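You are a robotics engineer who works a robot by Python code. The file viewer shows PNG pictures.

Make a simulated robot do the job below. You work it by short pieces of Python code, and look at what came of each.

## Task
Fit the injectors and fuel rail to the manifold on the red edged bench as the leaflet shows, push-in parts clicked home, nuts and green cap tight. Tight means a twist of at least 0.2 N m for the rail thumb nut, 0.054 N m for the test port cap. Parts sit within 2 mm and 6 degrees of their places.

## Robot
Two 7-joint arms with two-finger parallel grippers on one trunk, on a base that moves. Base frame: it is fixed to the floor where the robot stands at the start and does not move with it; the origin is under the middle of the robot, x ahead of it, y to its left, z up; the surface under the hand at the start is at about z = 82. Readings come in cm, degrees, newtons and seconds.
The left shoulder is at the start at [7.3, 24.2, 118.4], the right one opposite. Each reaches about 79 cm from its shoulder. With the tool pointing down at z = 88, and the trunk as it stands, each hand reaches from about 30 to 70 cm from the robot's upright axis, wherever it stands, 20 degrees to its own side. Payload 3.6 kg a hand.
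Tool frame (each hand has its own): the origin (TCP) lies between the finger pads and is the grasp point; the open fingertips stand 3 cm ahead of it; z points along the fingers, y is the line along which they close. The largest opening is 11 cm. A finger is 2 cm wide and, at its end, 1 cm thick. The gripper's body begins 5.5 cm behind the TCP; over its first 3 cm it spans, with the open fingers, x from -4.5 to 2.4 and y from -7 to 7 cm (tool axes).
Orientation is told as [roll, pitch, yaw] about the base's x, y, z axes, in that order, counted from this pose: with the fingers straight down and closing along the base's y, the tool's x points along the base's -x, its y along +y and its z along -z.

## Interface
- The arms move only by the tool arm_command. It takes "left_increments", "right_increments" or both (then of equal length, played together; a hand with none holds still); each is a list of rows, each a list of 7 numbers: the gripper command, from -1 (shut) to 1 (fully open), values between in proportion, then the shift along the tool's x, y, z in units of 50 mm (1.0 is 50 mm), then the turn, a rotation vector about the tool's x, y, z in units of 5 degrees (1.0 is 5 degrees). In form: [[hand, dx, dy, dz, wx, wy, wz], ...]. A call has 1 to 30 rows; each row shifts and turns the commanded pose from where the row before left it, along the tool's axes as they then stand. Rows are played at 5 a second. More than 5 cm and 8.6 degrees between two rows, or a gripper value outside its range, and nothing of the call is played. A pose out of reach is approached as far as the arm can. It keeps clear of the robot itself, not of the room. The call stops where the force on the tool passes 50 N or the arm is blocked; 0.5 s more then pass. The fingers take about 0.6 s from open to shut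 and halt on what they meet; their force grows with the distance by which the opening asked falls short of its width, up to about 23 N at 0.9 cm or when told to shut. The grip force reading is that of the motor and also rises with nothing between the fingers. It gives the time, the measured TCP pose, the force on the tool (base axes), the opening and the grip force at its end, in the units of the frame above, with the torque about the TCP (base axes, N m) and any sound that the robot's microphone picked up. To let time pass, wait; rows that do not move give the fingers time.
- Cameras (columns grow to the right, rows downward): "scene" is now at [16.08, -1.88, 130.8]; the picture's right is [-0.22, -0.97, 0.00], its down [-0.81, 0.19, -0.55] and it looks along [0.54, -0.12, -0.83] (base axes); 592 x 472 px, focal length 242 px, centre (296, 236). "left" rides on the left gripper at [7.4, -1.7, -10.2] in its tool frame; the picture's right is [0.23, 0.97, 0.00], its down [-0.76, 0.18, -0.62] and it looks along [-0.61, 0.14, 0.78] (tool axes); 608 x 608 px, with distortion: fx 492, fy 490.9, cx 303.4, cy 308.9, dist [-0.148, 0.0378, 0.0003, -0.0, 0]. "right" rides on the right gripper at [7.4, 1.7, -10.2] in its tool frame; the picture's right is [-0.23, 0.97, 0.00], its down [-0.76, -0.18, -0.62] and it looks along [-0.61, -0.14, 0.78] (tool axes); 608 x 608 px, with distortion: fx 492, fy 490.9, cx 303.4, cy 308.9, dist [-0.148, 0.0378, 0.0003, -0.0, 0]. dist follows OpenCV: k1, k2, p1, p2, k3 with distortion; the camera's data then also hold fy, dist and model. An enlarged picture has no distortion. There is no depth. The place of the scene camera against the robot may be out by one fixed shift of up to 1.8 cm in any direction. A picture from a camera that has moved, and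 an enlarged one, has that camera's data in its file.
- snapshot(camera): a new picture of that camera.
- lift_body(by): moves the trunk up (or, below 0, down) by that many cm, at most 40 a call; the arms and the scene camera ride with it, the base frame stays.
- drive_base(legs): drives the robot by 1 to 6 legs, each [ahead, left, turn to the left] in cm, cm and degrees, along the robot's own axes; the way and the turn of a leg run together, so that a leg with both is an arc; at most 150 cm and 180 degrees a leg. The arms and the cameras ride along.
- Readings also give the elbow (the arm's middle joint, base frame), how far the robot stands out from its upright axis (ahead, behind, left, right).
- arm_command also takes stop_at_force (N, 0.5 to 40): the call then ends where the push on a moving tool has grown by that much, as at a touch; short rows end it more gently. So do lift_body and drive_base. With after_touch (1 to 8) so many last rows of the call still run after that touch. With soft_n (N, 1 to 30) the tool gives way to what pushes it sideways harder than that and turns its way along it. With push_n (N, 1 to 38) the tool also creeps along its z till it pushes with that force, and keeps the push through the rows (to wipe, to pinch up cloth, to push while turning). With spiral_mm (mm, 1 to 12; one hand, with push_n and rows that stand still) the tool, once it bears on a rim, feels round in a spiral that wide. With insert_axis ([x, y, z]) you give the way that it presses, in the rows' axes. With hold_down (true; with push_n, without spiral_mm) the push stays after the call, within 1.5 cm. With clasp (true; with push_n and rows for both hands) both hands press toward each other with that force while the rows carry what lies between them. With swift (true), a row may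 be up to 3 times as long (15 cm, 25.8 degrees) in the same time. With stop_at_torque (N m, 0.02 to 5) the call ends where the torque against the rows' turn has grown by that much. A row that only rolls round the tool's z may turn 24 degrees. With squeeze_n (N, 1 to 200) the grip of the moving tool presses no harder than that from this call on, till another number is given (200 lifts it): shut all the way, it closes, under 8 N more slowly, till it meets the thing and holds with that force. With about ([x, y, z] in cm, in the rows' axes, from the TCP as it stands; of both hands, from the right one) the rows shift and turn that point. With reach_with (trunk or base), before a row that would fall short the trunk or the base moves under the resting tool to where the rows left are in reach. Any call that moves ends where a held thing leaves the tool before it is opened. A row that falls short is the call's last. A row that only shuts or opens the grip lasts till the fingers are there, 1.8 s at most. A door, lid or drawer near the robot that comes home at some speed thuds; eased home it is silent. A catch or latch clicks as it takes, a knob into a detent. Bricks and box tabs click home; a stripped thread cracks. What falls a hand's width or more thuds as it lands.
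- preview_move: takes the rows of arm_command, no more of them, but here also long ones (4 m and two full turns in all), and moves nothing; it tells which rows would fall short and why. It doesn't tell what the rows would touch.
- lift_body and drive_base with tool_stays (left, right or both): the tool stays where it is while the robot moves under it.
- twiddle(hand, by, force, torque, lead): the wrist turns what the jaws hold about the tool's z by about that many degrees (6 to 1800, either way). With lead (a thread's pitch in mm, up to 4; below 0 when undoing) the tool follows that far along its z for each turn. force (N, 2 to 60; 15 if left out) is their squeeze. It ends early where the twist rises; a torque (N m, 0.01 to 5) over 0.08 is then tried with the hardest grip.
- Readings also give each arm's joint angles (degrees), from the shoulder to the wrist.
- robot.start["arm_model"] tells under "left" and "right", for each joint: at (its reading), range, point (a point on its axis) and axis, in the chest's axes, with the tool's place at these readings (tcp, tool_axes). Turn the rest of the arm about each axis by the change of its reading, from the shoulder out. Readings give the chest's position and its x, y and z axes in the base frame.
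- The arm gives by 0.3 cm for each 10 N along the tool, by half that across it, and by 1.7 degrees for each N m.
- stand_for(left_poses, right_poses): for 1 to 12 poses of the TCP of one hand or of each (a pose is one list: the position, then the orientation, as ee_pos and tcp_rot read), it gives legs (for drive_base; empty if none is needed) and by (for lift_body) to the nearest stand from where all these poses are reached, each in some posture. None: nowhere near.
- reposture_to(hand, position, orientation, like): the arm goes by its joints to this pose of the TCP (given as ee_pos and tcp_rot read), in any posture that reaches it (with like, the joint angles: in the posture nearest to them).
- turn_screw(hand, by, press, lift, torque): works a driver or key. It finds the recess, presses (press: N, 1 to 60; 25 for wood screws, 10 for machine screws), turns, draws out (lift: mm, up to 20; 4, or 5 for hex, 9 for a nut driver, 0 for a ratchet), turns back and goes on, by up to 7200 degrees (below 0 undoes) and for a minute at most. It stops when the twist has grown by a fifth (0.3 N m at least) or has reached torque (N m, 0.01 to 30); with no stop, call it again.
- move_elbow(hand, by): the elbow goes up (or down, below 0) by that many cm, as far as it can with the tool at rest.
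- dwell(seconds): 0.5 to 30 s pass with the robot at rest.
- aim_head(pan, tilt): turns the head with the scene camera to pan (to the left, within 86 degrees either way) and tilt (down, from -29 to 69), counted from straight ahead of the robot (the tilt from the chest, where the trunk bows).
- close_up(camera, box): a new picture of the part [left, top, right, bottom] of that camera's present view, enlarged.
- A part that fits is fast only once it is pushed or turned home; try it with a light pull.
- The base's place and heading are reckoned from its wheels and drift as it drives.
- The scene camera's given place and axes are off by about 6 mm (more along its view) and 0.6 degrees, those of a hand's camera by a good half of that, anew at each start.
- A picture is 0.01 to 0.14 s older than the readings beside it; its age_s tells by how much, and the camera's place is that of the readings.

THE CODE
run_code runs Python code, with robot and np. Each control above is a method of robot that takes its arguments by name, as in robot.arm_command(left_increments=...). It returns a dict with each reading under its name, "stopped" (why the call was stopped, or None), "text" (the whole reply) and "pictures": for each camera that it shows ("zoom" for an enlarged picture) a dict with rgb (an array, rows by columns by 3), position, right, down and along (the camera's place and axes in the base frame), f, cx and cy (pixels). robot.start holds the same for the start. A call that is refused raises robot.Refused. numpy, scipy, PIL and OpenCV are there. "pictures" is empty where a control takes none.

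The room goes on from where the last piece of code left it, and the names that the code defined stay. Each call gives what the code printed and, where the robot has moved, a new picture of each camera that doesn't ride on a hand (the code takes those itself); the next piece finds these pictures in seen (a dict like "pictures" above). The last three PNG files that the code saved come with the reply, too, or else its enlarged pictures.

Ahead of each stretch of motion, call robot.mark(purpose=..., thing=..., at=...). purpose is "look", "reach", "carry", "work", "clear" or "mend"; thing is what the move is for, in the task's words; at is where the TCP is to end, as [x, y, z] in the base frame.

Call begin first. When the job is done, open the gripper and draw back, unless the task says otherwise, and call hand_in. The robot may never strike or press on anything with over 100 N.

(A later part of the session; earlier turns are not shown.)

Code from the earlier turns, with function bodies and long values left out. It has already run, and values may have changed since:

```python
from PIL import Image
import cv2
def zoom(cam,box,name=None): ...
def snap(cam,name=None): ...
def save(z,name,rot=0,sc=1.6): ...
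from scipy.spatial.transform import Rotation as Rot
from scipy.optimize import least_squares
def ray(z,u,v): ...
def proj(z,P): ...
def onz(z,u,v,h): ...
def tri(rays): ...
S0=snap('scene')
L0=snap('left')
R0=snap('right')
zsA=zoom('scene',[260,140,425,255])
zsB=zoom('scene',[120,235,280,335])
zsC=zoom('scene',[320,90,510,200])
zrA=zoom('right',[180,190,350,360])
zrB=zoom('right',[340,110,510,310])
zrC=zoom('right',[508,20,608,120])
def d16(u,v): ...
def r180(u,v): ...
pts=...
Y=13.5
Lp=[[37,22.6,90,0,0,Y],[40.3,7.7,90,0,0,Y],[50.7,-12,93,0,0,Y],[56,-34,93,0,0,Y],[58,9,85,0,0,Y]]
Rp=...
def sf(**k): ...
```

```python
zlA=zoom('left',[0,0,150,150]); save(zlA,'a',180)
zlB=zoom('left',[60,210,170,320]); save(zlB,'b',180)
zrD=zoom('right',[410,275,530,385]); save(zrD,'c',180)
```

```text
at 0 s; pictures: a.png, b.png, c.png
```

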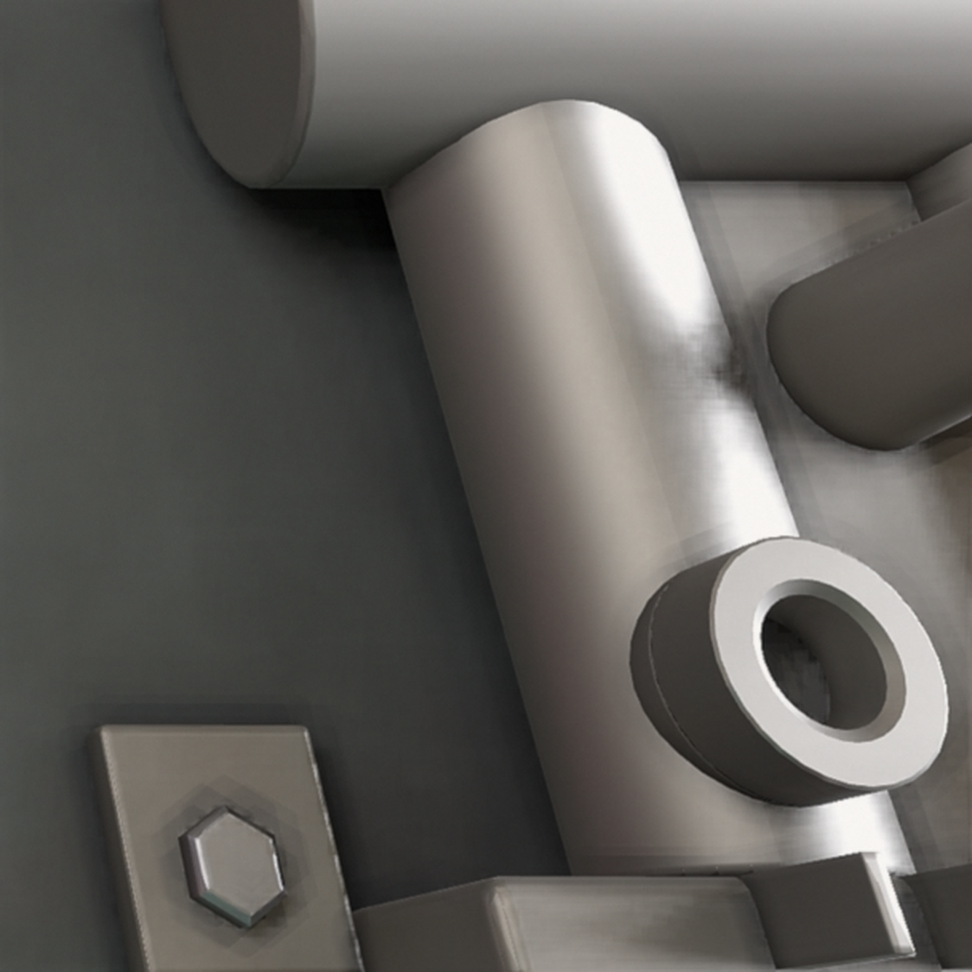

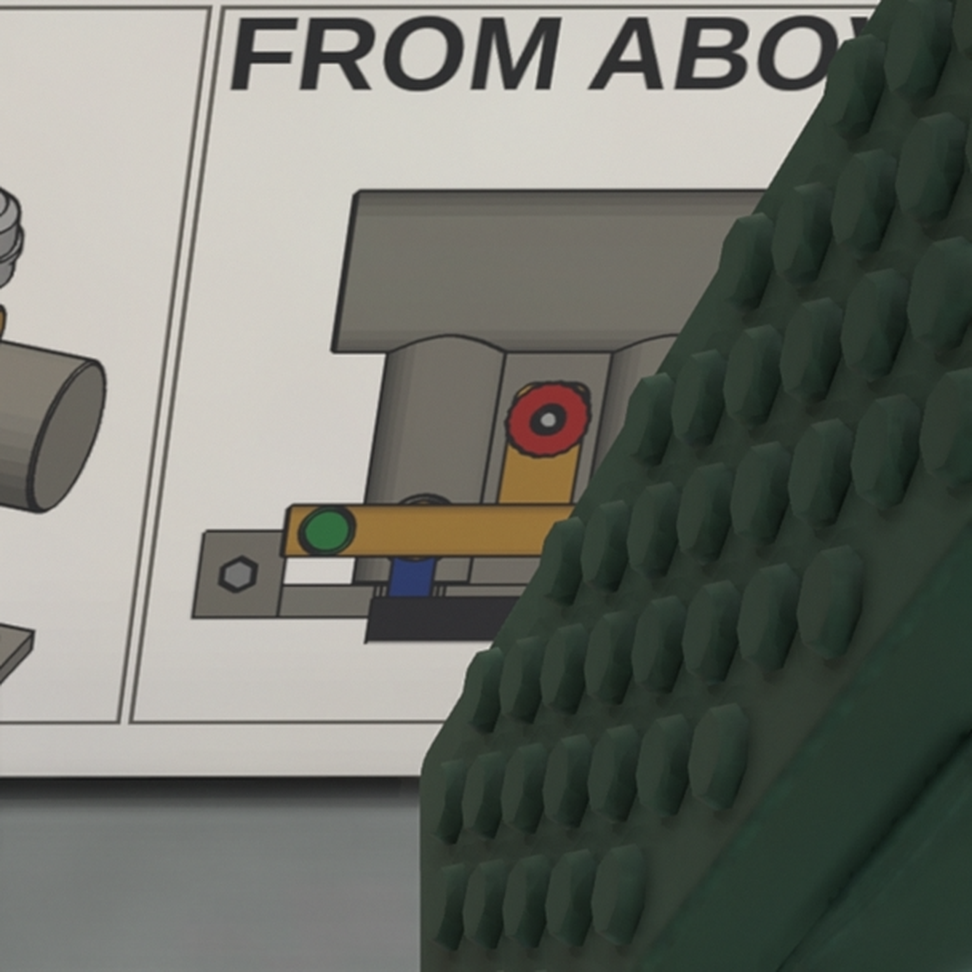

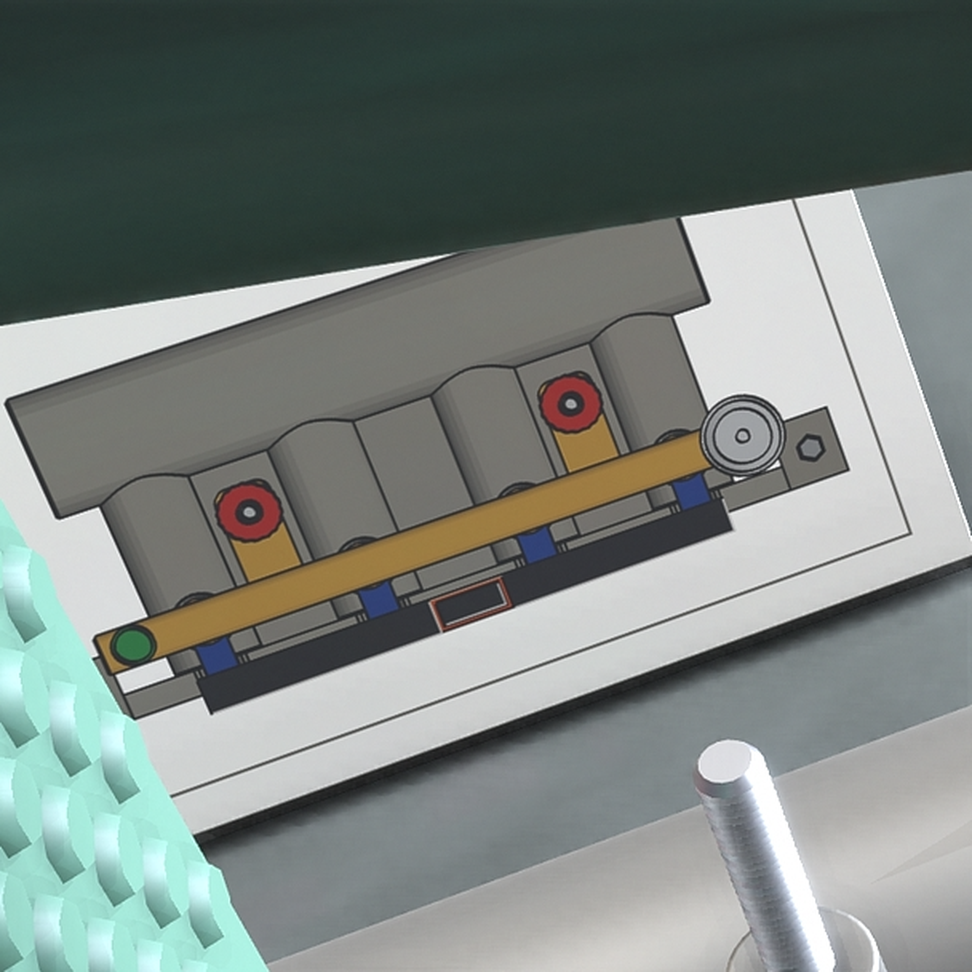

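```python
zlC=zoom('left',[250,150,360,260]); save(zlC,'a',180)
zrE=zoom('right',[0,130,260,390]); save(zrE,'b',180)
zsD=zoom('scene',[145,135,305,235]); save(zsD,'c')
```

```text
at 0 s; pictures: a.png, b.png, c.png
```

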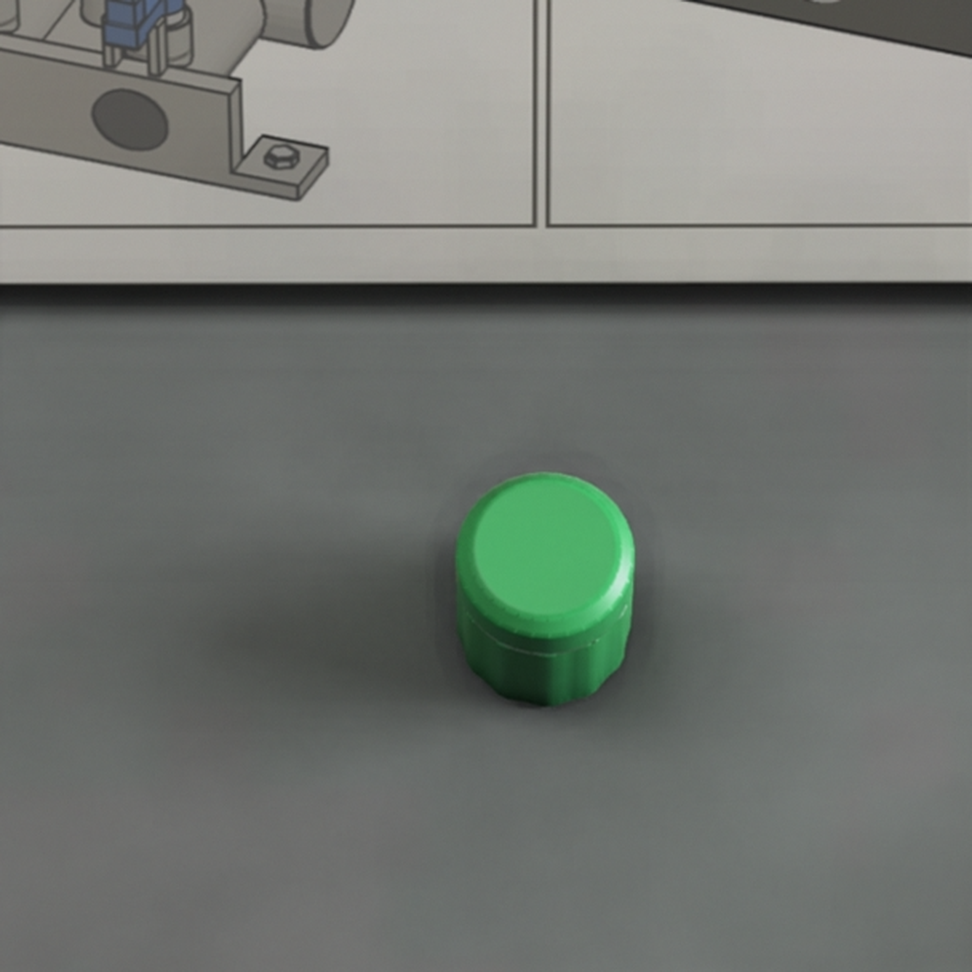

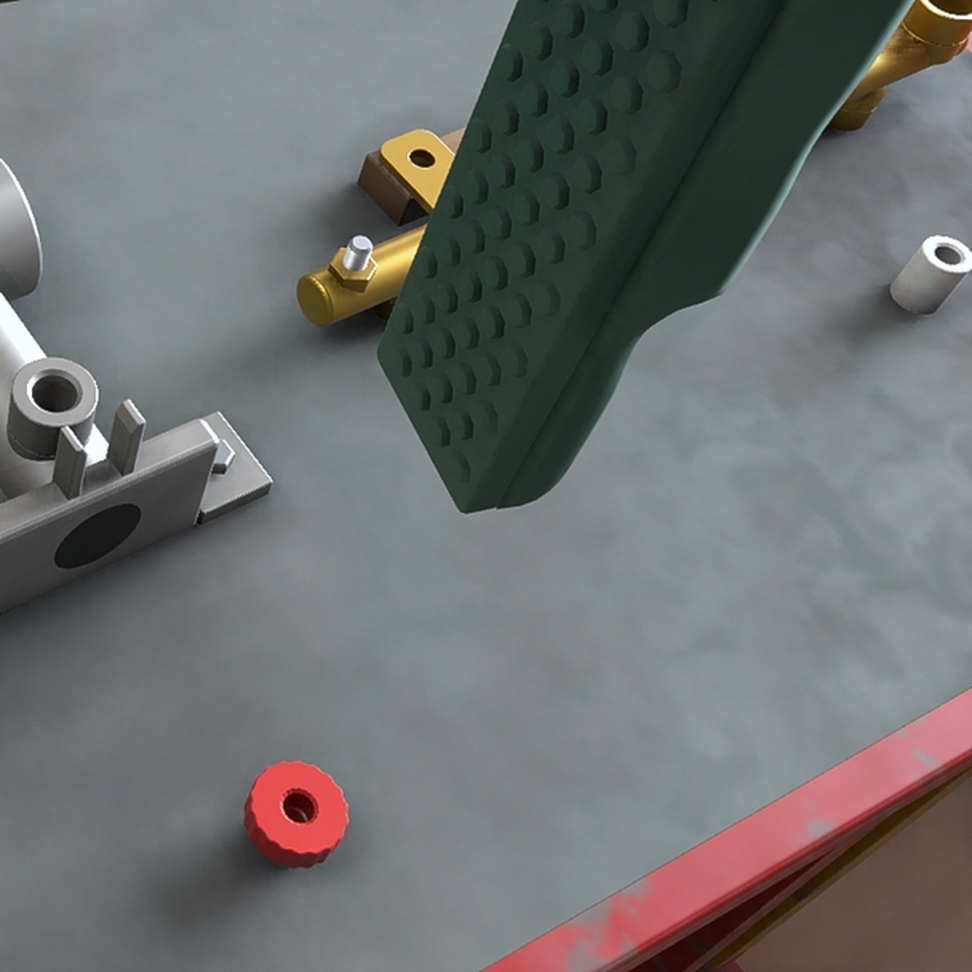

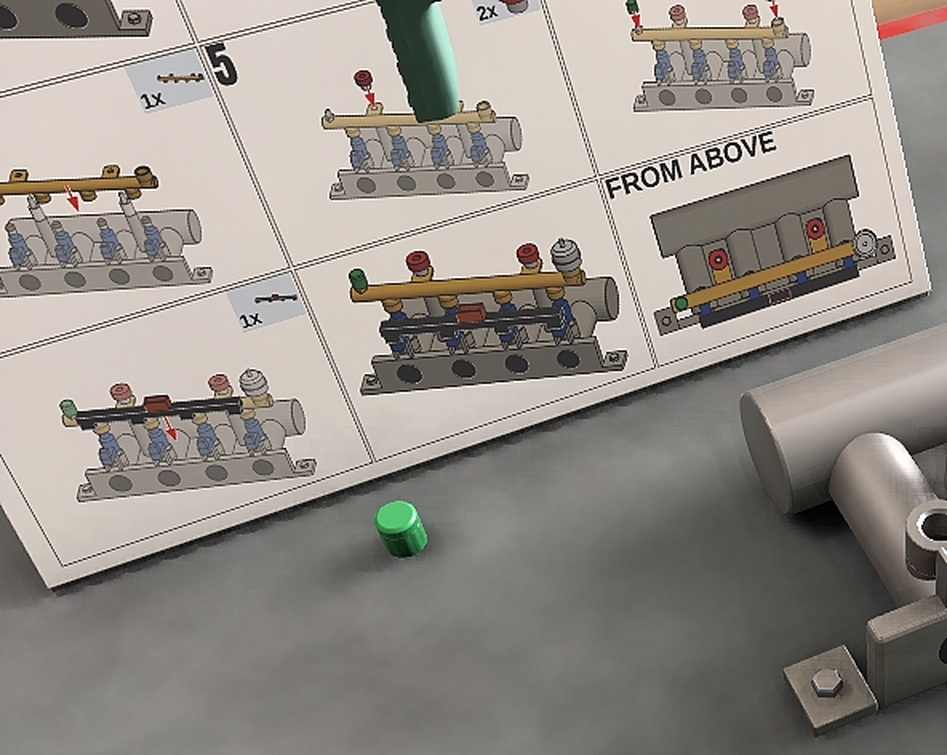

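```python
OBS=[]; CAL={c:np.zeros(6) for c in ('scene','left','right')}; STAND=0; DRIFT={0:np.zeros(3)}; PT={}
def meta(z): return {k:v for k,v in z.items() if k!='rgb'}
def add(cam,z,uv,lab,sig=0.02,stand=None):
    OBS.append(dict(cam=cam,z=meta(z),uv=tuple(uv),lab=lab,sig=sig,st=STAND if stand is None else stand))
def corr(cam,z,cal=None):
    c=(cal or CAL)[cam]; A=np.c_[z['right'],z['down'],z['along']]
    U,_,Vt=np.linalg.svd(A);A=U@Vt
    A2=A@Rot.from_rotvec(np.radians(c[3:])).as_matrix()
    o=dict(z); o['position']=np.array(z['position'])+(A@c[:3] if cam!='scene' else scene_R(z)@c[:3]); o['right'],o['down'],o['along']=A2.T
    return o
def scene_R(z): return np.c_[z['right'],z['down'],z['along']]
def w2s(P,d):  # world -> this stand's reported frame
    c,s=np.cos(np.radians(d[2])),np.sin(np.radians(d[2])); P=np.array(P,float)
    q=P[:2]-[53,-23]
    return np.array([c*q[0]-s*q[1]+53+d[0],s*q[0]+c*q[1]-23+d[1],P[2]])
CONS=[]
def bundle(verbose=True):
    labs=sorted({o['lab'] for o in OBS}); labs=[l for l in labs if sum(o['lab']==l for o in OBS)>1]
    obs=[o for o in OBS if o['lab'] in labs]
    sts=sorted({o['st'] for o in obs}-{0})
    for l in labs:
        if l not in PT: PT[l]=tri([ray(corr(o['cam'],o['z']),*o['uv']) for o in obs if o['lab']==l])[0]
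    cams=['scene','left','right']
    x0=np.concatenate([CAL[c] for c in cams]+[DRIFT.get(s,np.zeros(3)) for s in sts]+[PT[l] for l in labs])
    # camera-frame rays
    for o in obs:
        if 'dc' not in o:
            z=o['z']; A=np.c_[z['right'],z['down'],z['along']];U,_,Vt=np.linalg.svd(A);o['A']=U@Vt
            _,d=ray(z,*o['uv']); dc=np.linalg.solve(A,d); o['dc']=dc/dc[2]
    def unpack(x):
        cal={c:x[6*i:6*i+6] for i,c in enumerate(cams)}; k=18
        dr={0:np.zeros(3)}
        for s in sts: dr[s]=x[k:k+3];k+=3
        return cal,dr,{l:x[k+3*i:k+3*i+3] for i,l in enumerate(labs)}
    def res(x,raw=False):
        cal,dr,P=unpack(x); r=[]
        Rc={c:Rot.from_rotvec(np.radians(cal[c][3:])).as_matrix() for c in cams}
        for o in obs:
            q=Rc[o['cam']].T@(o['A'].T@(w2s(P[o['lab']],dr[o['st']])-o['z']['position'])-cal[o['cam']][:3])
            e=q[:2]-o['dc'][:2]*q[2]; r+=list(e if raw else e/o['sig'])
        if raw: return np.array(r).reshape(-1,2)
        r+=list(cal['scene']/[1.2,1.2,1.2,.45,.45,.45])
        for c in cams[1:]: r+=list(cal[c]/[.2,.2,.3,.25,.25,.25])
        for s in sts: r+=list(dr[s]/[2,2,2])
        for f in CONS: r+=list(np.atleast_1d(f(P)))
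        return np.array(r)
    s=least_squares(res,x0); cal,dr,P=unpack(s.x)
    CAL.update({c:cal[c].copy() for c in cams});DRIFT.update({k:v.copy() for k,v in dr.items()});PT.update({k:v.copy() for k,v in P.items()})
    sd=np.sqrt(np.diag(np.linalg.inv(s.jac.T@s.jac))); _,_,SP=unpack(sd); sc,_,_=unpack(sd)
    if verbose:
        print('cost',round(s.cost,1),'n',len(obs))
        for c in cams: print(c,CAL[c],sc[c])
        for k in sts: print('drift',k,DRIFT[k])
        e=res(s.x,True)
        for l in labs: print(l,PT[l],SP[l],'maxres',round(max(np.linalg.norm(ee) for ee,o in zip(e,obs) if o['lab']==l),3))
for k in ['b1','b2','b3','b4','s1','s2','p1','p2','bolt1','reg']:
    (z1,u1),(z2,u2)=pts[k]; add('scene',z1,u1,k,.03); add('right',z2,u2,k)
add('left',zlA,r180(830,660),'b1'); add('left',zlA,r180(237,864),'bolt1')
add('left',zlB,r180(548,420),'Lnut1'); add('right',zrD,r180(249,512),'Lnut1'); add('scene',zsD,d16(718,259),'Lnut1',.03)
add('left',zlB,r180(326,529),'Lcap'); add('right',zrD,r180(132,645),'Lcap'); add('scene',zsD,d16(681,302.5),'Lcap',.03)
add('right',zrD,r180(571,404),'Lnut2'); add('scene',zsD,d16(815,229),'Lnut2',.03)
add('left',zlC,r180(546,547),'cap'); add('scene',zsD,d16(398,515.5),'cap',.03)
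add('left',zlC,r180(540,226),'Lc1'); add('scene',zsD,d16(374,460.5),'Lc1',.03)
add('right',zrE,r180(298,806),'nutA');add('scene',zsA,d16(863,544),'nutA',.03)
add('right',zrE,r180(947,253),'spA',.04);add('scene',zsC,d16(821,501),'spA',.05)
add('right',zrE,r180(422,157),'h1',.03);add('scene',zsC,d16(491,447),'h1',.05)
add('right',zrE,r180(360,243),'tp',.03);add('scene',zsC,d16(467,485),'tp',.05)
CONS.append(lambda P:[(P['b1'][2]-P[k][2])/.02 for k in ('b2','b3','b4')]+[(P['s1'][2]-P['s2'][2])/.02,(P['p1'][2]-P['p2'][2])/.02]+list((P['s1']-P['p1'])[:2]/.02)+list((P['s2']-P['p2'])[:2]/.02))
bundle()
```

```text
cost 10.4 n 42
scene [ 1.546  0.446 -1.004 -0.298 -0.139 -0.12 ] [0.213 0.254 0.276 0.205 0.166 0.161]
left [-0.101 -0.075  0.385  0.046 -0.04  -0.061] [0.186 0.171 0.24  0.207 0.226 0.189]
right [ 0.113  0.053 -0.377 -0.212  0.12   0.126] [0.196 0.164 0.217 0.172 0.175 0.165]
Lc1 [62.039  9.996 83.354] [0.472 0.32  0.658] maxres 0.021
Lcap [66.931 -4.707 85.285] [0.505 0.205 0.597] maxres 0.012
Lnut1 [68.106 -6.758 86.465] [0.516 0.201 0.58 ] maxres 0.021
Lnut2 [ 69.302 -11.544  86.386] [0.537 0.204 0.587] maxres 0.013
b1 [ 49.121 -12.613  88.067] [0.295 0.181 0.528] maxres 0.02
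b2 [ 50.776 -19.624  88.066] [0.313 0.218 0.528] maxres 0.009
b3 [ 52.404 -26.645  88.066] [0.332 0.28  0.528] maxres 0.017
b4 [ 54.056 -33.648  88.067] [0.354 0.357 0.528] maxres 0.009
bolt1 [46.277 -7.398 83.084] [0.278 0.183 0.594] maxres 0.015
cap [58.346  9.062 83.575] [0.414 0.303 0.634] maxres 0.046
h1 [ 64.003 -51.485  83.759] [0.56  0.654 0.678] maxres 0.013
nutA [ 41.583 -37.114  84.295] [0.256 0.391 0.572] maxres 0.001
p1 [ 53.73  -15.238  92.071] [0.338 0.19  0.486] maxres 0.032
p2 [ 56.985 -29.198  92.069] [0.379 0.304 0.486] maxres 0.016
reg [40.697  1.244 87.62 ] [0.242 0.227 0.551] maxres 0.024
s1 [ 53.731 -15.24   96.142] [0.337 0.188 0.437] maxres 0.023
s2 [ 56.99  -29.199  96.145] [0.379 0.302 0.437] maxres 0.012
spA [ 55.059 -66.929  84.308] [0.506 0.95  0.724] maxres 0.006
tp [ 58.647 -45.972  86.412] [0.456 0.542 0.604] maxres 0.011
at 0 s; pictures: none, as the robot has not moved
```

```python
TH=13.2; en=np.array([np.cos(np.radians(TH)),np.sin(np.radians(TH)),0]); et=np.array([-en[1],en[0],0]); ez=np.array([0,0,1.])
def nt(P): return np.array([P@en,P@et,P[2]])
def W(n,t,z): return n*en+t*et+z*ez
cS=corr('scene',S0); cC=corr('scene',zsC); cB=corr('scene',zsB)
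for uv in [(104,414),(95,182),(553,190),(151,219),(302,172)]: print(uv,nt(onz(cS,*uv,81.7)))
for uv in [(228,388),(415,290),(431,283),(549,216)]: print('caster',uv,nt(onz(cS,*uv,3)))
for n,uv in dict(i1=(83,440),i2=(260,369),i3=(427,301),i4=(586,239)).items(): print(n,nt(onz(cB,*d16(*uv),90.5)))
for n,uv,h in [('nutB',(61,347),84.2),('spB',(503,277),84.3),('spA',(821,501),84.3),('h1',(491,447),83.8),('h2',(669,380),83.8),('cup',(826,349),86),('tp',(467,485),86.4),('hL',(145,240),84),('hR',(447,188),84)]: print(n,nt(onz(cC,*d16(*uv),h)))
for k in PT: print(k,nt(PT[k]))
for p in [[100,-30,100,0,0,0],[110,-30,100,0,0,0],[130,-30,100,0,0,0],[90,-30,90,0,0,0],[85,-30,90,0,0,0],[95,-30,90,0,0,0]]: print(p); sf(right_poses=[p])
print('left');
for p in [[80,-28,85,0,0,13],[90,-49,85,0,0,13]]: sf(left_poses=[p]); sf(right_poses=[p])
```

```text
(104, 414) [25.183 23.373 81.7  ]
(95, 182) [84.984 23.27  81.7  ]
(553, 190) [ 25.415 -92.076  81.7  ]
(151, 219) [64.023 10.649 81.7  ]
(302, 172) [ 62.656 -32.155  81.7  ]
caster (228, 388) [29.283 20.06   3.   ]
caster (415, 290) [ 28.52  -86.686   3.   ]
caster (431, 283) [ 27.803 -97.561   3.   ]
caster (549, 216) [  29.767 -202.439    3.   ]
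i1 [39.007 12.643 90.5  ]
i2 [39.011  7.588 90.5  ]
i3 [39.049  2.537 90.5  ]
i4 [38.992 -2.516 90.5  ]
nutB [ 69.582 -46.255  84.2  ]
spB [ 63.107 -76.537  84.3  ]
spA [ 38.32  -77.745  84.3  ]
h1 [ 50.508 -64.687  83.8  ]
h2 [ 50.57 -79.    83.8 ]
cup [ 46.909 -86.497  86.   ]
tp [ 46.622 -58.165  86.4  ]
hL [ 77.643 -57.765  84.   ]
hR [ 73.705 -80.931  84.   ]
Lc1 [62.682 -4.435 83.354]
Lcap [ 64.087 -19.867  85.285]
Lnut1 [ 64.763 -22.131  86.465]
Lnut2 [ 64.835 -27.064  86.386]
b1 [ 44.943 -23.497  88.067]
b2 [ 44.953 -30.7    88.066]
b3 [ 44.935 -37.908  88.066]
b4 [ 44.944 -45.102  88.067]
bolt1 [ 43.365 -17.77   83.084]
cap [58.873 -4.501 83.575]
h1 [ 50.556 -64.74   83.759]
nutA [ 32.01  -45.629  84.295]
p1 [ 48.83  -27.105  92.071]
p2 [ 48.812 -41.44   92.069]
reg [39.906 -8.082 87.62 ]
s1 [ 48.831 -27.106  96.142]
s2 [ 48.816 -41.441  96.145]
spA [ 38.321 -77.733  84.308]
tp [ 46.6   -58.149  86.412]
[100, -30, 100, 0, 0, 0]
legs: [[22.5, -37.5, 0.0], [0.0, 0.0, 60.0]]
by: 0.0
[110, -30, 100, 0, 0, 0]
legs: None
by: None
[130, -30, 100, 0, 0, 0]
legs: None
by: None
[90, -30, 90, 0, 0, 0]
legs: [[22.5, -37.5, 0.0], [0.0, 0.0, 60.0]]
by: 0.0
[85, -30, 90, 0, 0, 0]
legs: [[22.5, -30.0, 0.0], [0.0, 0.0, 30.0]]
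by: 0.0
[95, -30, 90, 0, 0, 0]
legs: [[22.5, -37.5, 0.0], [0.0, 0.0, 60.0]]
by: 0.0
left
legs: [[22.5, -37.5, 0.0], [0.0, 0.0, -15.0]]
by: 0.0
legs: [[15.0, -7.5, 0.0], [0.0, 0.0, 30.0]]
by: 0.0
legs: [[22.5, -37.5, 0.0], [0.0, 0.0, -60.0]]
by: 0.0
legs: [[22.5, -37.5, 0.0], [0.0, 0.0, 60.0]]
by: 0.0
at 0 s; pictures: scene
```

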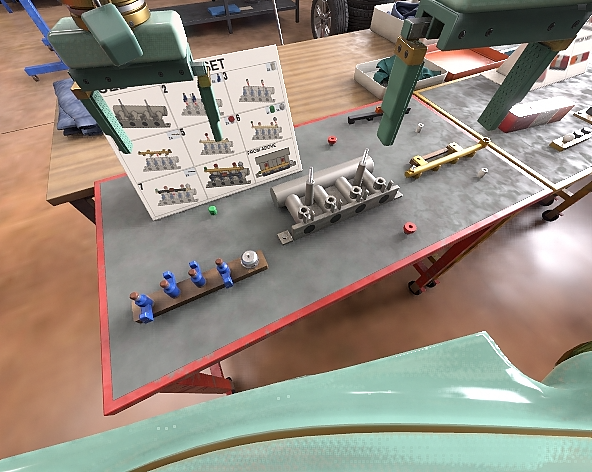

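```python
AM=robot.start['arm_model']
R0m=np.diag([-1.,1,-1])
def Rrpy(rpy): return Rot.from_euler('xyz',rpy,degrees=True).as_matrix()@R0m
def rpyR(R): return Rot.from_matrix(R@R0m).as_euler('xyz',degrees=True)
def fk(h,q,jac=False):
    m=AM[h]; R=np.eye(3); p=np.zeros(3); ax=[];pt=[]
    for i in range(7):
        a=np.array(m['axis'][i]);a=a/np.linalg.norm(a); c=np.array(m['point'][i])
        ax.append(R@a);pt.append(R@c+p)
        Ri=cv2.Rodrigues(a*np.radians(q[i]-m['at'][i]))[0]
        p=R@(c-Ri@c)+p; R=R@Ri
    P=R@np.array(m['tcp'])+p; T=R@np.array(m['tool_axes']).T
    if jac: return P,T,np.array([np.r_[np.cross(a,P-c),a*20] for a,c in zip(ax,pt)]).T,pt
    return P,T
def chest(r): return np.array(r['chest position']),np.array(r['chest axes']).T
cp,cR=chest(robot.start)
for h in('left','right'):
    P,T=fk(h,robot.start[h+'_joint angles']); print(cp+cR@P,rpyR(cR@T))
def stand_chest(n,t,th,dz=0):
    Rz=Rot.from_euler('z',TH+th,degrees=True).as_matrix()
    return W(n,t,0)+Rz@np.array([5.25,0.3,118.7+dz]),Rz@cR
def ik(h,P,R,ch,q0,it=60):
    P=ch[1].T@(P-ch[0]);R=ch[1].T@R; q=np.array(q0,float); rg=np.array(AM[h]['range']); mid=rg.mean(1); hw=(rg[:,1]-rg[:,0])/2
    for k in range(it):
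        p,T,J,pt=fk(h,q,True); e=np.r_[P-p,20*Rot.from_matrix(R@T.T).as_rotvec()]
        n=np.linalg.norm(e); e2=e*min(1,6/max(n,1e-9))
        Ji=J.T@np.linalg.inv(J@J.T+.5*np.eye(6)); g=-((q-mid)/hw)**5*.15*(k<it-8)
        q=np.clip(q+np.degrees(Ji@e2+(np.eye(7)-Ji@J)@g),rg[:,0],rg[:,1])
    return q,n,np.min(np.minimum(q-rg[:,0],rg[:,1]-q)),ch[0]+ch[1]@pt[3]
TL=dict(i1=(39,12.6,90,0),i2f=(39,7.6,90,-180),i4=(39,-2.5,90,0),b1=(45,-23.5,95,0),b2f=(45,-30.7,95,-180),b3=(45,-37.9,95,0),b3f=(45,-37.9,95,-180),b4=(45,-45.1,95,0),b4up=(45,-45.1,103,0),cap=(58.9,-4.5,85.5,0),reg=(40,-8,88,0),capP=(45,-20,101,0),regP=(45,-49,101,0),nutA=(32,-45.6,86,0))
TR=dict(spA=(38.3,-77.7,86,0),spA9=(38.3,-77.7,86,-90),spB=(63,-76.5,86,0),spB9=(63,-76.5,86,-90),s1=(48.8,-27.1,98,0),s19=(48.8,-27.1,98,-90),s2=(48.8,-41.4,98,0),rail=(46.6,-72,86,-90),railP=(45,-34.3,98,-90),nutB=(69.6,-46.3,86,0),nutB9=(69.6,-46.3,86,-90),nutA=(32,-45.6,86,0),har=(75.7,-69.3,86,-10),harP=(42,-34.3,95,0))
def ev(st,dz=0):
    ch=stand_chest(*st,dz); print('STAND',st,dz)
    for h,T in (('left',TL),('right',TR)):
        for k,(n,t,z,y) in T.items():
            q0=np.array(AM[h]['at']); 
            q,e,m,el=ik(h,W(n,t,z),Rrpy([0,0,TH+y*.5-(10 if h=='right' else 0)]),ch,q0,30)
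            q,e,m,el=ik(h,W(n,t,z),Rrpy([0,0,TH+y]),ch,q)
            print(h,k,np.round(q),'err',round(e,2),'margin',round(m),np.round(nt(el)))
ev((11,-38,10))
```

```text
[ 46.941   7.004 113.117] [-0.018  0.024 -0.081]
[ 34.219 -22.895 118.694] [ 0.016  0.002 -0.028]
STAND (11, -38, 10) 0
left i1 [ 70.  88. -79. 116. 107. -89.  44.] err 0.0 margin 28 [ 12.  19. 117.]
left i2f [  63.   85.  -73.  123.  105.  -92. -124.] err 0.0 margin 21 [ 13.  19. 116.]
left i4 [ 74.  74. -84. 134. 103. -98.  81.] err 0.0 margin 10 [ 19.  18. 114.]
left b1 [ 101.   29. -101.  124.  115.  -96.  115.] err 0.0 margin 20 [ 40.   5. 119.]
left b2f [  95.   15.  -96.  117.  117. -104.  -55.] err 0.0 margin 27 [ 43.  -2. 116.]
left b3 [ 102.    1. -101.  107.  118.  -94.  124.] err 0.0 margin 24 [ 45. -10. 120.]
left b3f [  95.    2.  -95.  107.  118. -104.  -52.] err 0.0 margin 25 [ 45.  -9. 116.]
left b4 [ 99. -12. -98.  94. 120. -98. 126.] err 0.0 margin 11 [ 45. -16. 118.]
left b4up [112. -11. -94.  94. 133. -99. 124.] err 0.0 margin 12 [ 44. -16. 125.]
left cap [ 76.  41. -81.  86. 104. -99.  65.] err 0.0 margin 58 [ 34.   9. 109.]
left reg [  74.   63.  -89.  134.   99. -100.   93.] err 0.0 margin 10 [ 24.  16. 111.]
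left capP [ 111.   36. -100.  127.  127.  -98.  110.] err 0.0 margin 17 [ 37.   8. 124.]
left regP [ 107.  -18.  -94.   86.  130. -101.  125.] err 0.0 margin 5 [ 44. -20. 122.]
left nutA [  79.  -16. -106.  108.  102. -104.  150.] err 0.0 margin 7 [ 43. -19. 108.]
right spA [  13.  115.  -62.  138. -129.   40. -134.] err 0.0 margin 6 [ 28. -89. 129.]
right spA9 [  45.  111.  -85.  138. -130.   55.  -58.] err 0.0 margin 6 [ 23. -91. 125.]
right spB [  93.   73. -108.   92. -115.   79. -172.] err 0.39 margin 0 [ 39. -87. 116.]
right spB9 [  79.   74.  -90.   92. -121.   84.  -85.] err 0.0 margin 43 [ 38. -87. 115.]
right s1 [ 110.    5. -105.  101. -107.   89. -103.] err 0.0 margin 28 [ 53. -55. 124.]
right s19 [ 109.    6. -103.  101. -109.   91.  -13.] err 0.0 margin 29 [ 53. -55. 123.]
right s2 [ 111.   32. -106.  126. -114.   91. -105.] err 0.0 margin 18 [ 52. -69. 124.]
right rail [  55.   93.  -78.  131. -132.   77.  -59.] err 0.0 margin 13 [ 29. -91. 118.]
right railP [ 110.   17. -103.  121. -113.   91.   -4.] err 0.0 margin 23 [ 53. -61. 124.]
right nutB [  95.   28. -111.   75. -110.   80. -146.] err 0.0 margin 26 [ 53. -67. 116.]
right nutB9 [  92.   29. -104.   75. -116.   85.  -57.] err 0.0 margin 43 [ 52. -68. 114.]
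right nutA [  95.   19. -128.  144. -152.   88.  -60.] err 3.17 margin 0 [ 53. -63. 115.]
right har [  93.   44. -109.   55. -103.   81. -172.] err 0.59 margin 0 [ 49. -76. 115.]
right harP [ 109.   14. -108.  125. -115.   85.  -85.] err 0.0 margin 19 [ 53. -59. 123.]
at 0 s; pictures: none, as the robot has not moved
```

```python
TL=dict(i1=(39,12.6,90,0),i3f=(39,2.5,96,-180),i4=(39,-2.5,96,0),b1=(45,-23.5,102,0),b4=(45,-45.1,95,0),b4up=(45,-45.1,103,0),cap=(58.9,-4.5,85.5,0),reg=(40,-8,96,0),regP=(45,-49,105,0),nutA=(32,-45.6,87,0),s1=(48.8,-27.1,99,-30))
TR=dict(spA=(38.3,-77.7,87,-45),spAup=(39,-77,94,-45),spB=(63,-76.5,86,-45),s1=(48.8,-27.1,103,-45),rail=(46.6,-72,94,-90),railP=(45,-34.3,102,-90),nutB=(69.6,-46.3,86,-45),nutA=(32,-45.6,87,-45),har=(75.7,-69.3,86,-100),harP=(42,-34.3,100,-90))
def ev2(st,dz=0):
    ch=stand_chest(*st,dz); out=[]
    for h,T in (('left',TL),('right',TR)):
        s=''
        for k,(n,t,z,y) in T.items():
            q0=np.array([95,30,-95,110,115,-96,100.]) if h=='left' else np.array([90,50,-100,110,-115,88,-70.])
            if y<-120: q0[6]=-80
            q,e,m,el=ik(h,W(n,t,z),Rrpy([0,0,TH+y]),ch,q0,40)
            s+=f"{k}:{'X%.1f'%e if e>.2 else int(m)}/{int(q[3])} "
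        out.append(s)
    print(st,dz,'\n  ',out[0],'\n  ',out[1])
for st,dz in [((9,-41,10),0),((8,-41,12),0),((9,-42,6),0),((7,-40,14),0),((3,-40,5),0),((10,-43,8),4)]: ev2(st,dz)
```

```text
(9, -41, 10) 0 
   i1:36/107 i3f:18/125 i4:13/130 b1:21/122 b4:16/95 b4up:17/95 cap:58/77 reg:11/132 regP:10/87 nutA:12/112 s1:32/111  
   spA:4/139 spAup:X0.4/144 spB:45/89 s1:24/91 rail:8/135 railP:31/112 nutB:41/64 nutA:0/143 har:44/46 harP:26/117 
(8, -41, 12) 0 
   i1:40/103 i3f:22/121 i4:17/126 b1:26/117 b4:14/91 b4up:14/91 cap:57/71 reg:15/128 regP:7/83 nutA:11/109 s1:37/106  
   spA:5/138 spAup:0/143 spB:44/88 s1:26/91 rail:9/134 railP:31/112 nutB:41/63 nutA:0/143 har:42/44 harP:26/117 
(9, -42, 6) 0 
   i1:36/107 i3f:17/126 i4:11/132 b1:17/126 b4:22/101 b4up:23/101 cap:58/82 reg:8/135 regP:16/93 nutA:16/117 s1:27/116  
   spA:4/139 spAup:0/143 spB:44/86 s1:17/83 rail:10/133 railP:29/106 nutB:34/54 nutA:5/138 har:34/36 harP:28/111 
(7, -40, 14) 0 
   i1:41/102 i3f:24/119 i4:20/123 b1:31/112 b4:10/85 b4up:10/85 cap:51/65 reg:18/125 regP:2/76 nutA:9/105 s1:39/101  
   spA:7/136 spAup:2/141 spB:41/86 s1:31/94 rail:11/132 railP:28/115 nutB:42/64 nutA:X0.9/144 har:40/42 harP:23/120 
(3, -40, 5) 0 
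   i1:42/101 i3f:25/118 i4:20/123 b1:31/112 b4:19/85 b4up:20/86 cap:58/64 reg:18/125 regP:12/77 nutA:18/105 s1:39/101  
   spA:17/126 spAup:13/130 spB:32/63 s1:18/73 rail:25/118 railP:32/98 nutB:X1.0/31 nutA:10/133 har:X28.3/3 harP:32/104 
(10, -43, 8) 4 
   i1:40/103 i3f:19/124 i4:13/130 b1:16/127 b4:22/101 b4up:22/104 cap:63/77 reg:10/133 regP:15/96 nutA:19/115 s1:27/116  
   spA:6/137 spAup:X0.7/144 spB:45/87 s1:17/86 rail:9/134 railP:29/108 nutB:36/56 nutA:8/135 har:40/42 harP:27/112
at 0 s; pictures: none, as the robot has not moved
```

```python
zsI=zoom('scene',[125,255,225,330]); zsJ=zoom('scene',[185,240,280,310])
tgt=W(8,-42,0); th=np.radians(21.2+0.1); d=tgt[:2]-np.array([0.18,-0.35])
V=np.array([[np.sin(th)/th,-(1-np.cos(th))/th],[(1-np.cos(th))/th,np.sin(th)/th]]); al=np.linalg.solve(V,d); print(tgt,al)
robot.mark(purpose='reach',thing='injectors',at=[float(x) for x in tgt+Rot.from_euler('z',21.2,degrees=True).apply([46.8,7.3,113])])
r=robot.drive_base(legs=[[float(al[0]),float(al[1]),21.3]]); print(r['text']); LAST=r; STAND=1
```

```text
[ 17.379 -39.064   0.   ] [  9.805 -41.464]
clock: 2.8
left_ee_pos: [58.74, -17.25, 113.02]
left_tcp_rot: [-0.2, 0.0, 20.8]
left_wrist_force: [0.2, 0.7, -0.1]
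left_wrist_torque: [-0.05, -0.04, -0.02]
left_grip_width: 11.0
left_grip_force: 0.0
left_joint angles: [124.2, 21.9, -98.8, 93.8, 148.9, -109.1, 105.0]
left_elbow: [38.08, 2.79, 131.26]
right_ee_pos: [57.44, -49.68, 118.59]
right_tcp_rot: [0.0, 0.0, 20.6]
right_wrist_force: [0.2, 0.5, 0.3]
right_wrist_torque: [-0.02, -0.03, -0.01]
right_grip_width: 11.0
right_grip_force: 0.0
right_joint angles: [123.7, 55.9, -77.8, 124.7, -110.5, 137.7, -156.8]
right_elbow: [57.98, -76.87, 127.23]
trunk travel left (down, up): [-30.0, 46.3]
robot x, y, heading: [17.46, -40.7, 20.8]
stands out: [52.4, 27.1, 39.7, 55.0]
chest position: [22.42, -38.47, 118.71]
chest axes: [[0.9256, 0.3483, -0.148], [-0.3523, 0.9359, -0.0007], [0.1382, 0.0528, 0.989]]
head pan, tilt: [-12.8, 56.5]
at 3 s; pictures: scene, 055_zoom.png, 056_zoom.png
```

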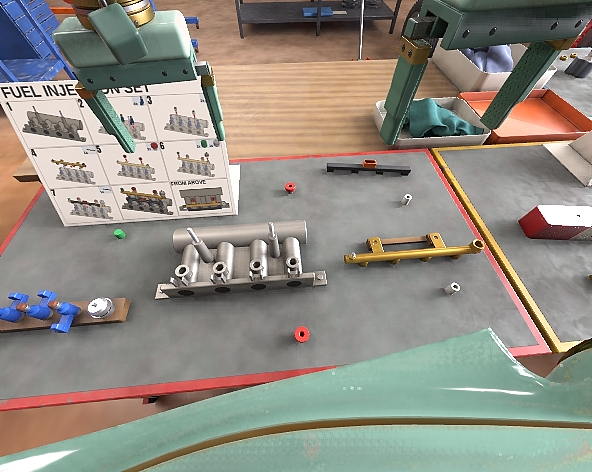

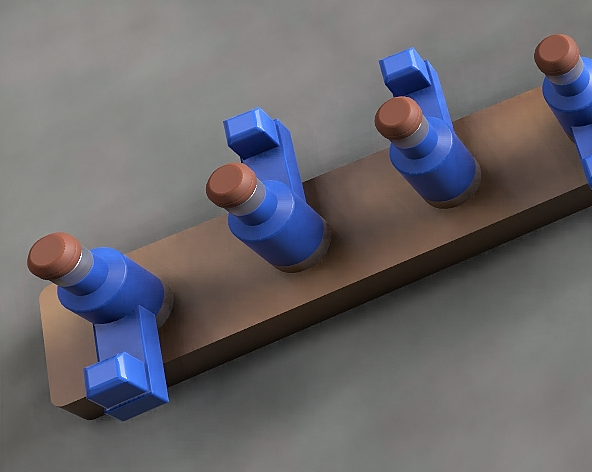

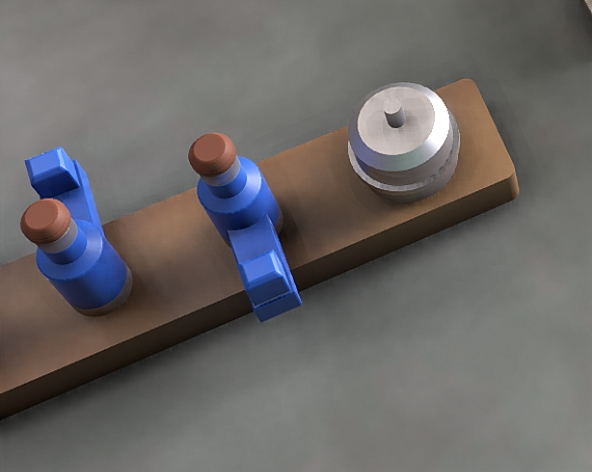

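```python
s1A=zoom('scene',[150,205,260,305]); save(s1A,'a')
s1B=zoom('scene',[235,205,345,305]); save(s1B,'b')
s1C=zoom('scene',[0,250,140,350]); save(s1C,'c')
```

```text
at 3 s; pictures: a.png, b.png, c.png
```

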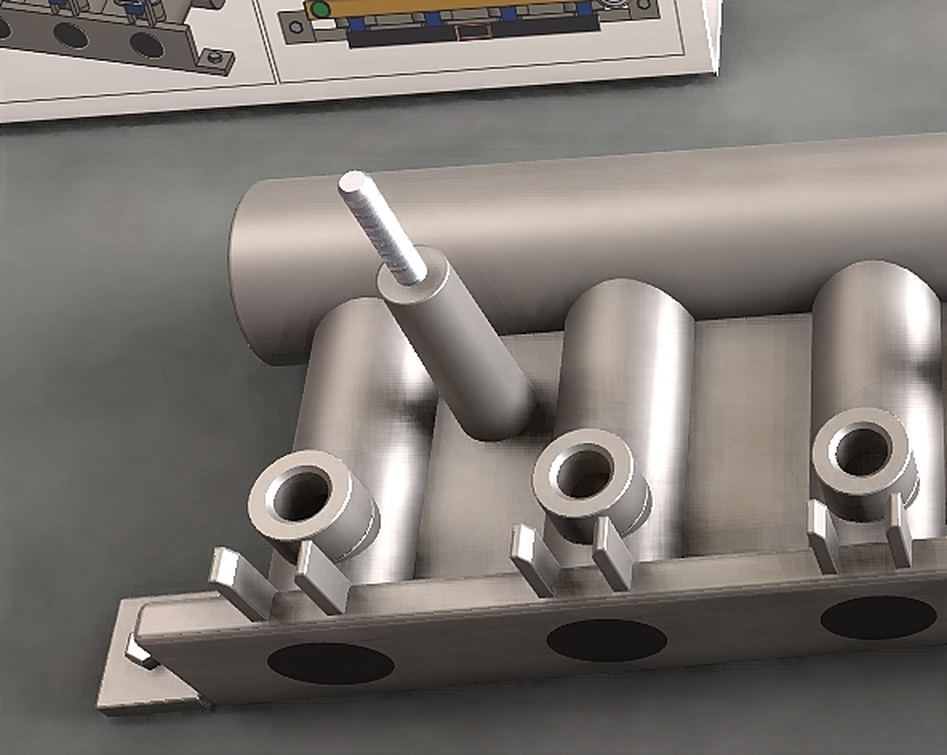

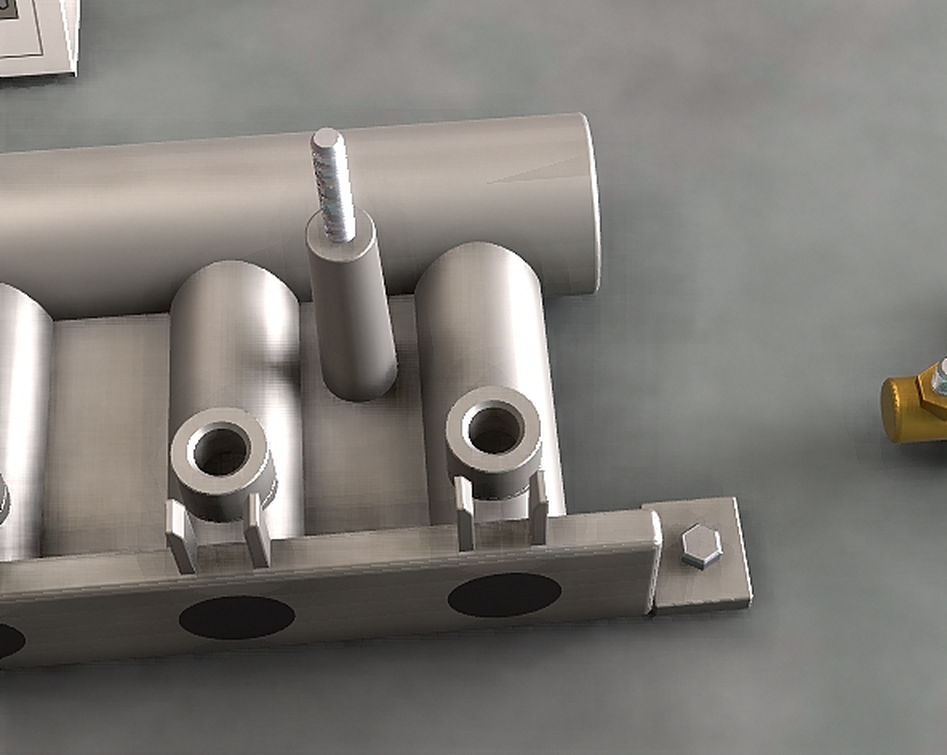

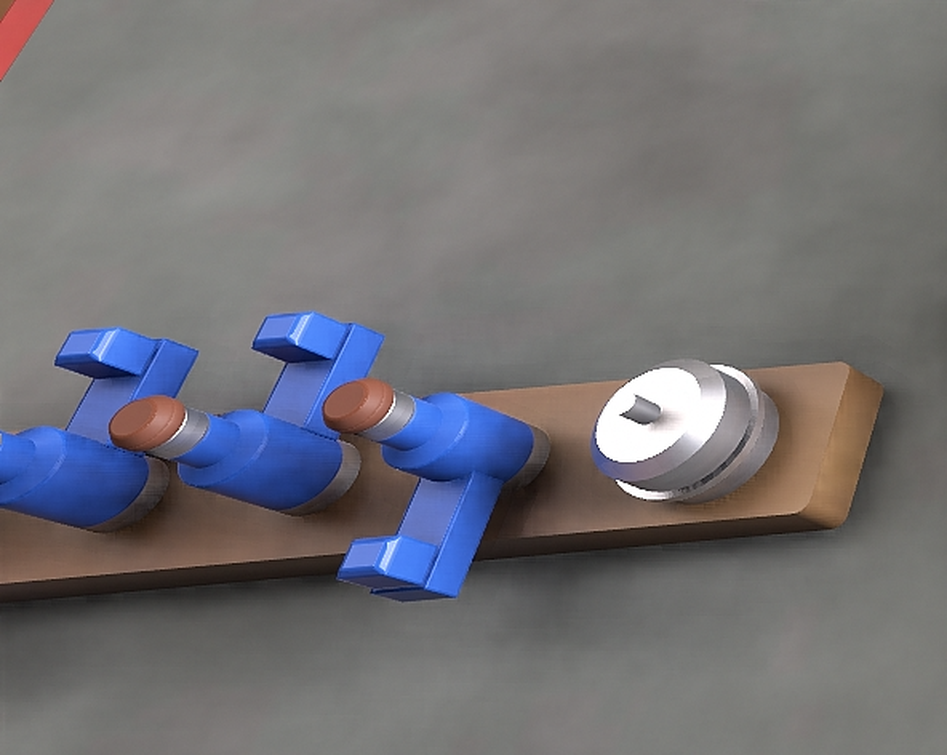

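```python
s1D=zoom('scene',[335,205,495,305]); save(s1D,'a')
s1E=zoom('scene',[275,135,425,215]); save(s1E,'b')
L1=snap('left');R1=snap('right')
Image.fromarray(np.hstack([L1['rgb'],R1['rgb']])).save('c.png')
```

```text
at 3 s; pictures: a.png, b.png, c.png
```

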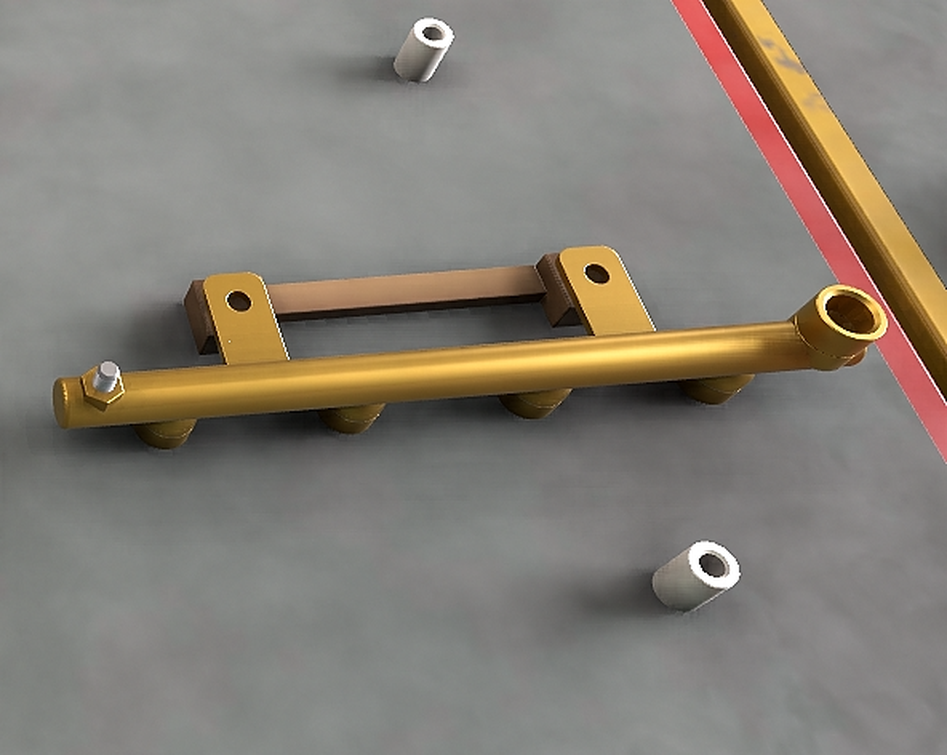

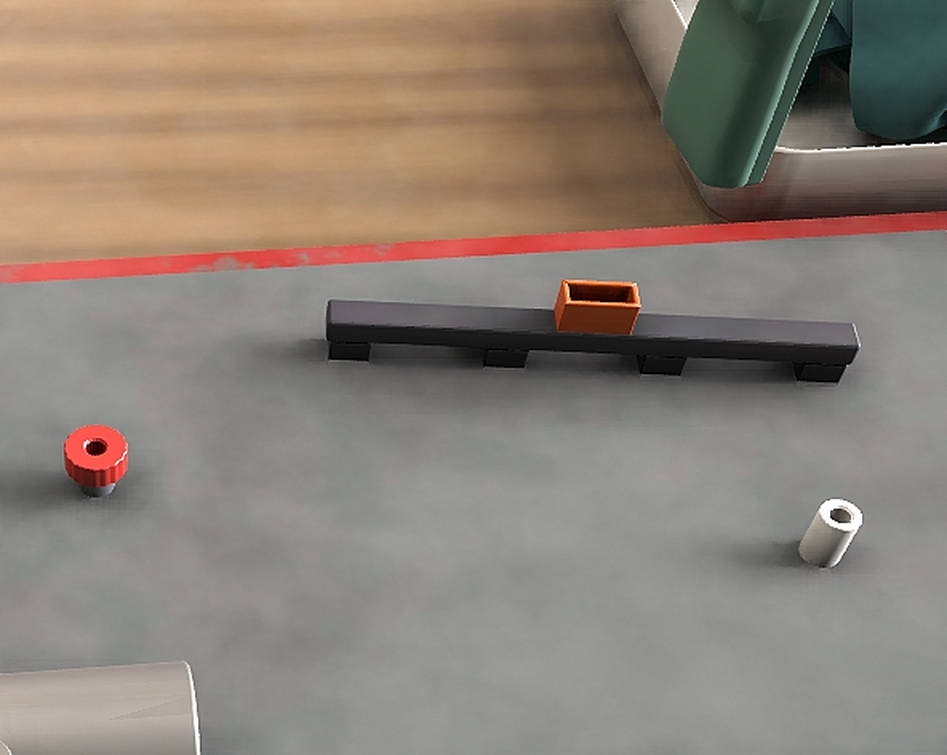

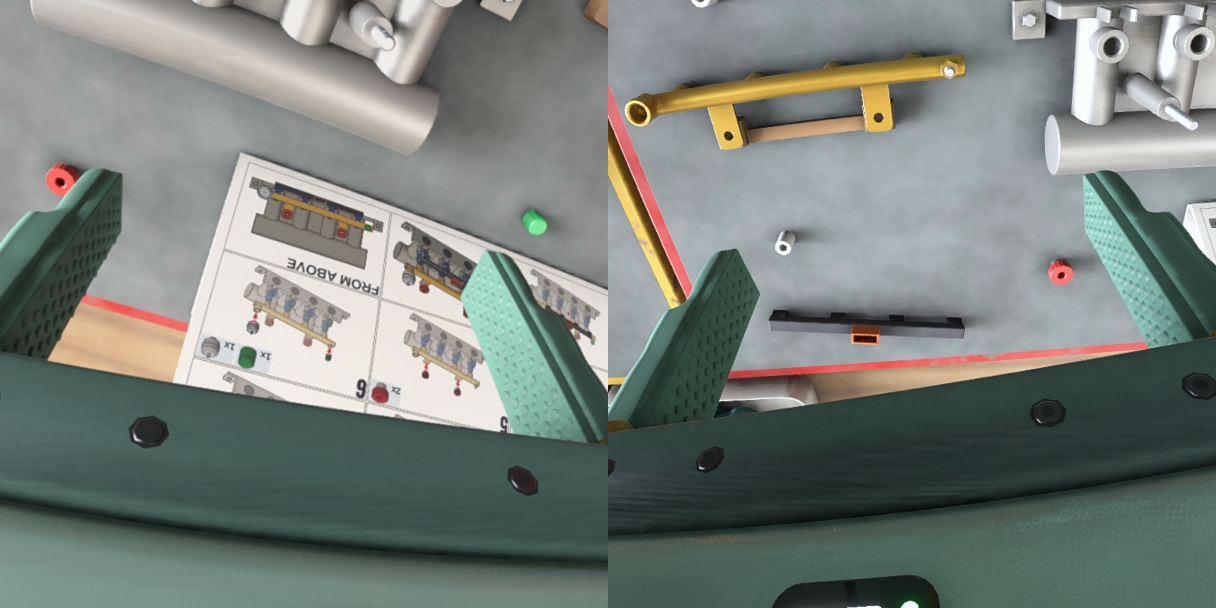

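```python
r1A=zoom('right',[400,0,608,160]); save(r1A,'a',180)
r1B=zoom('right',[10,10,380,270]); save(r1B,'b',180)
r1C=zoom('right',[150,170,480,380]); save(r1C,'c',180)
```

```text
at 3 s; pictures: a.png, b.png, c.png
```

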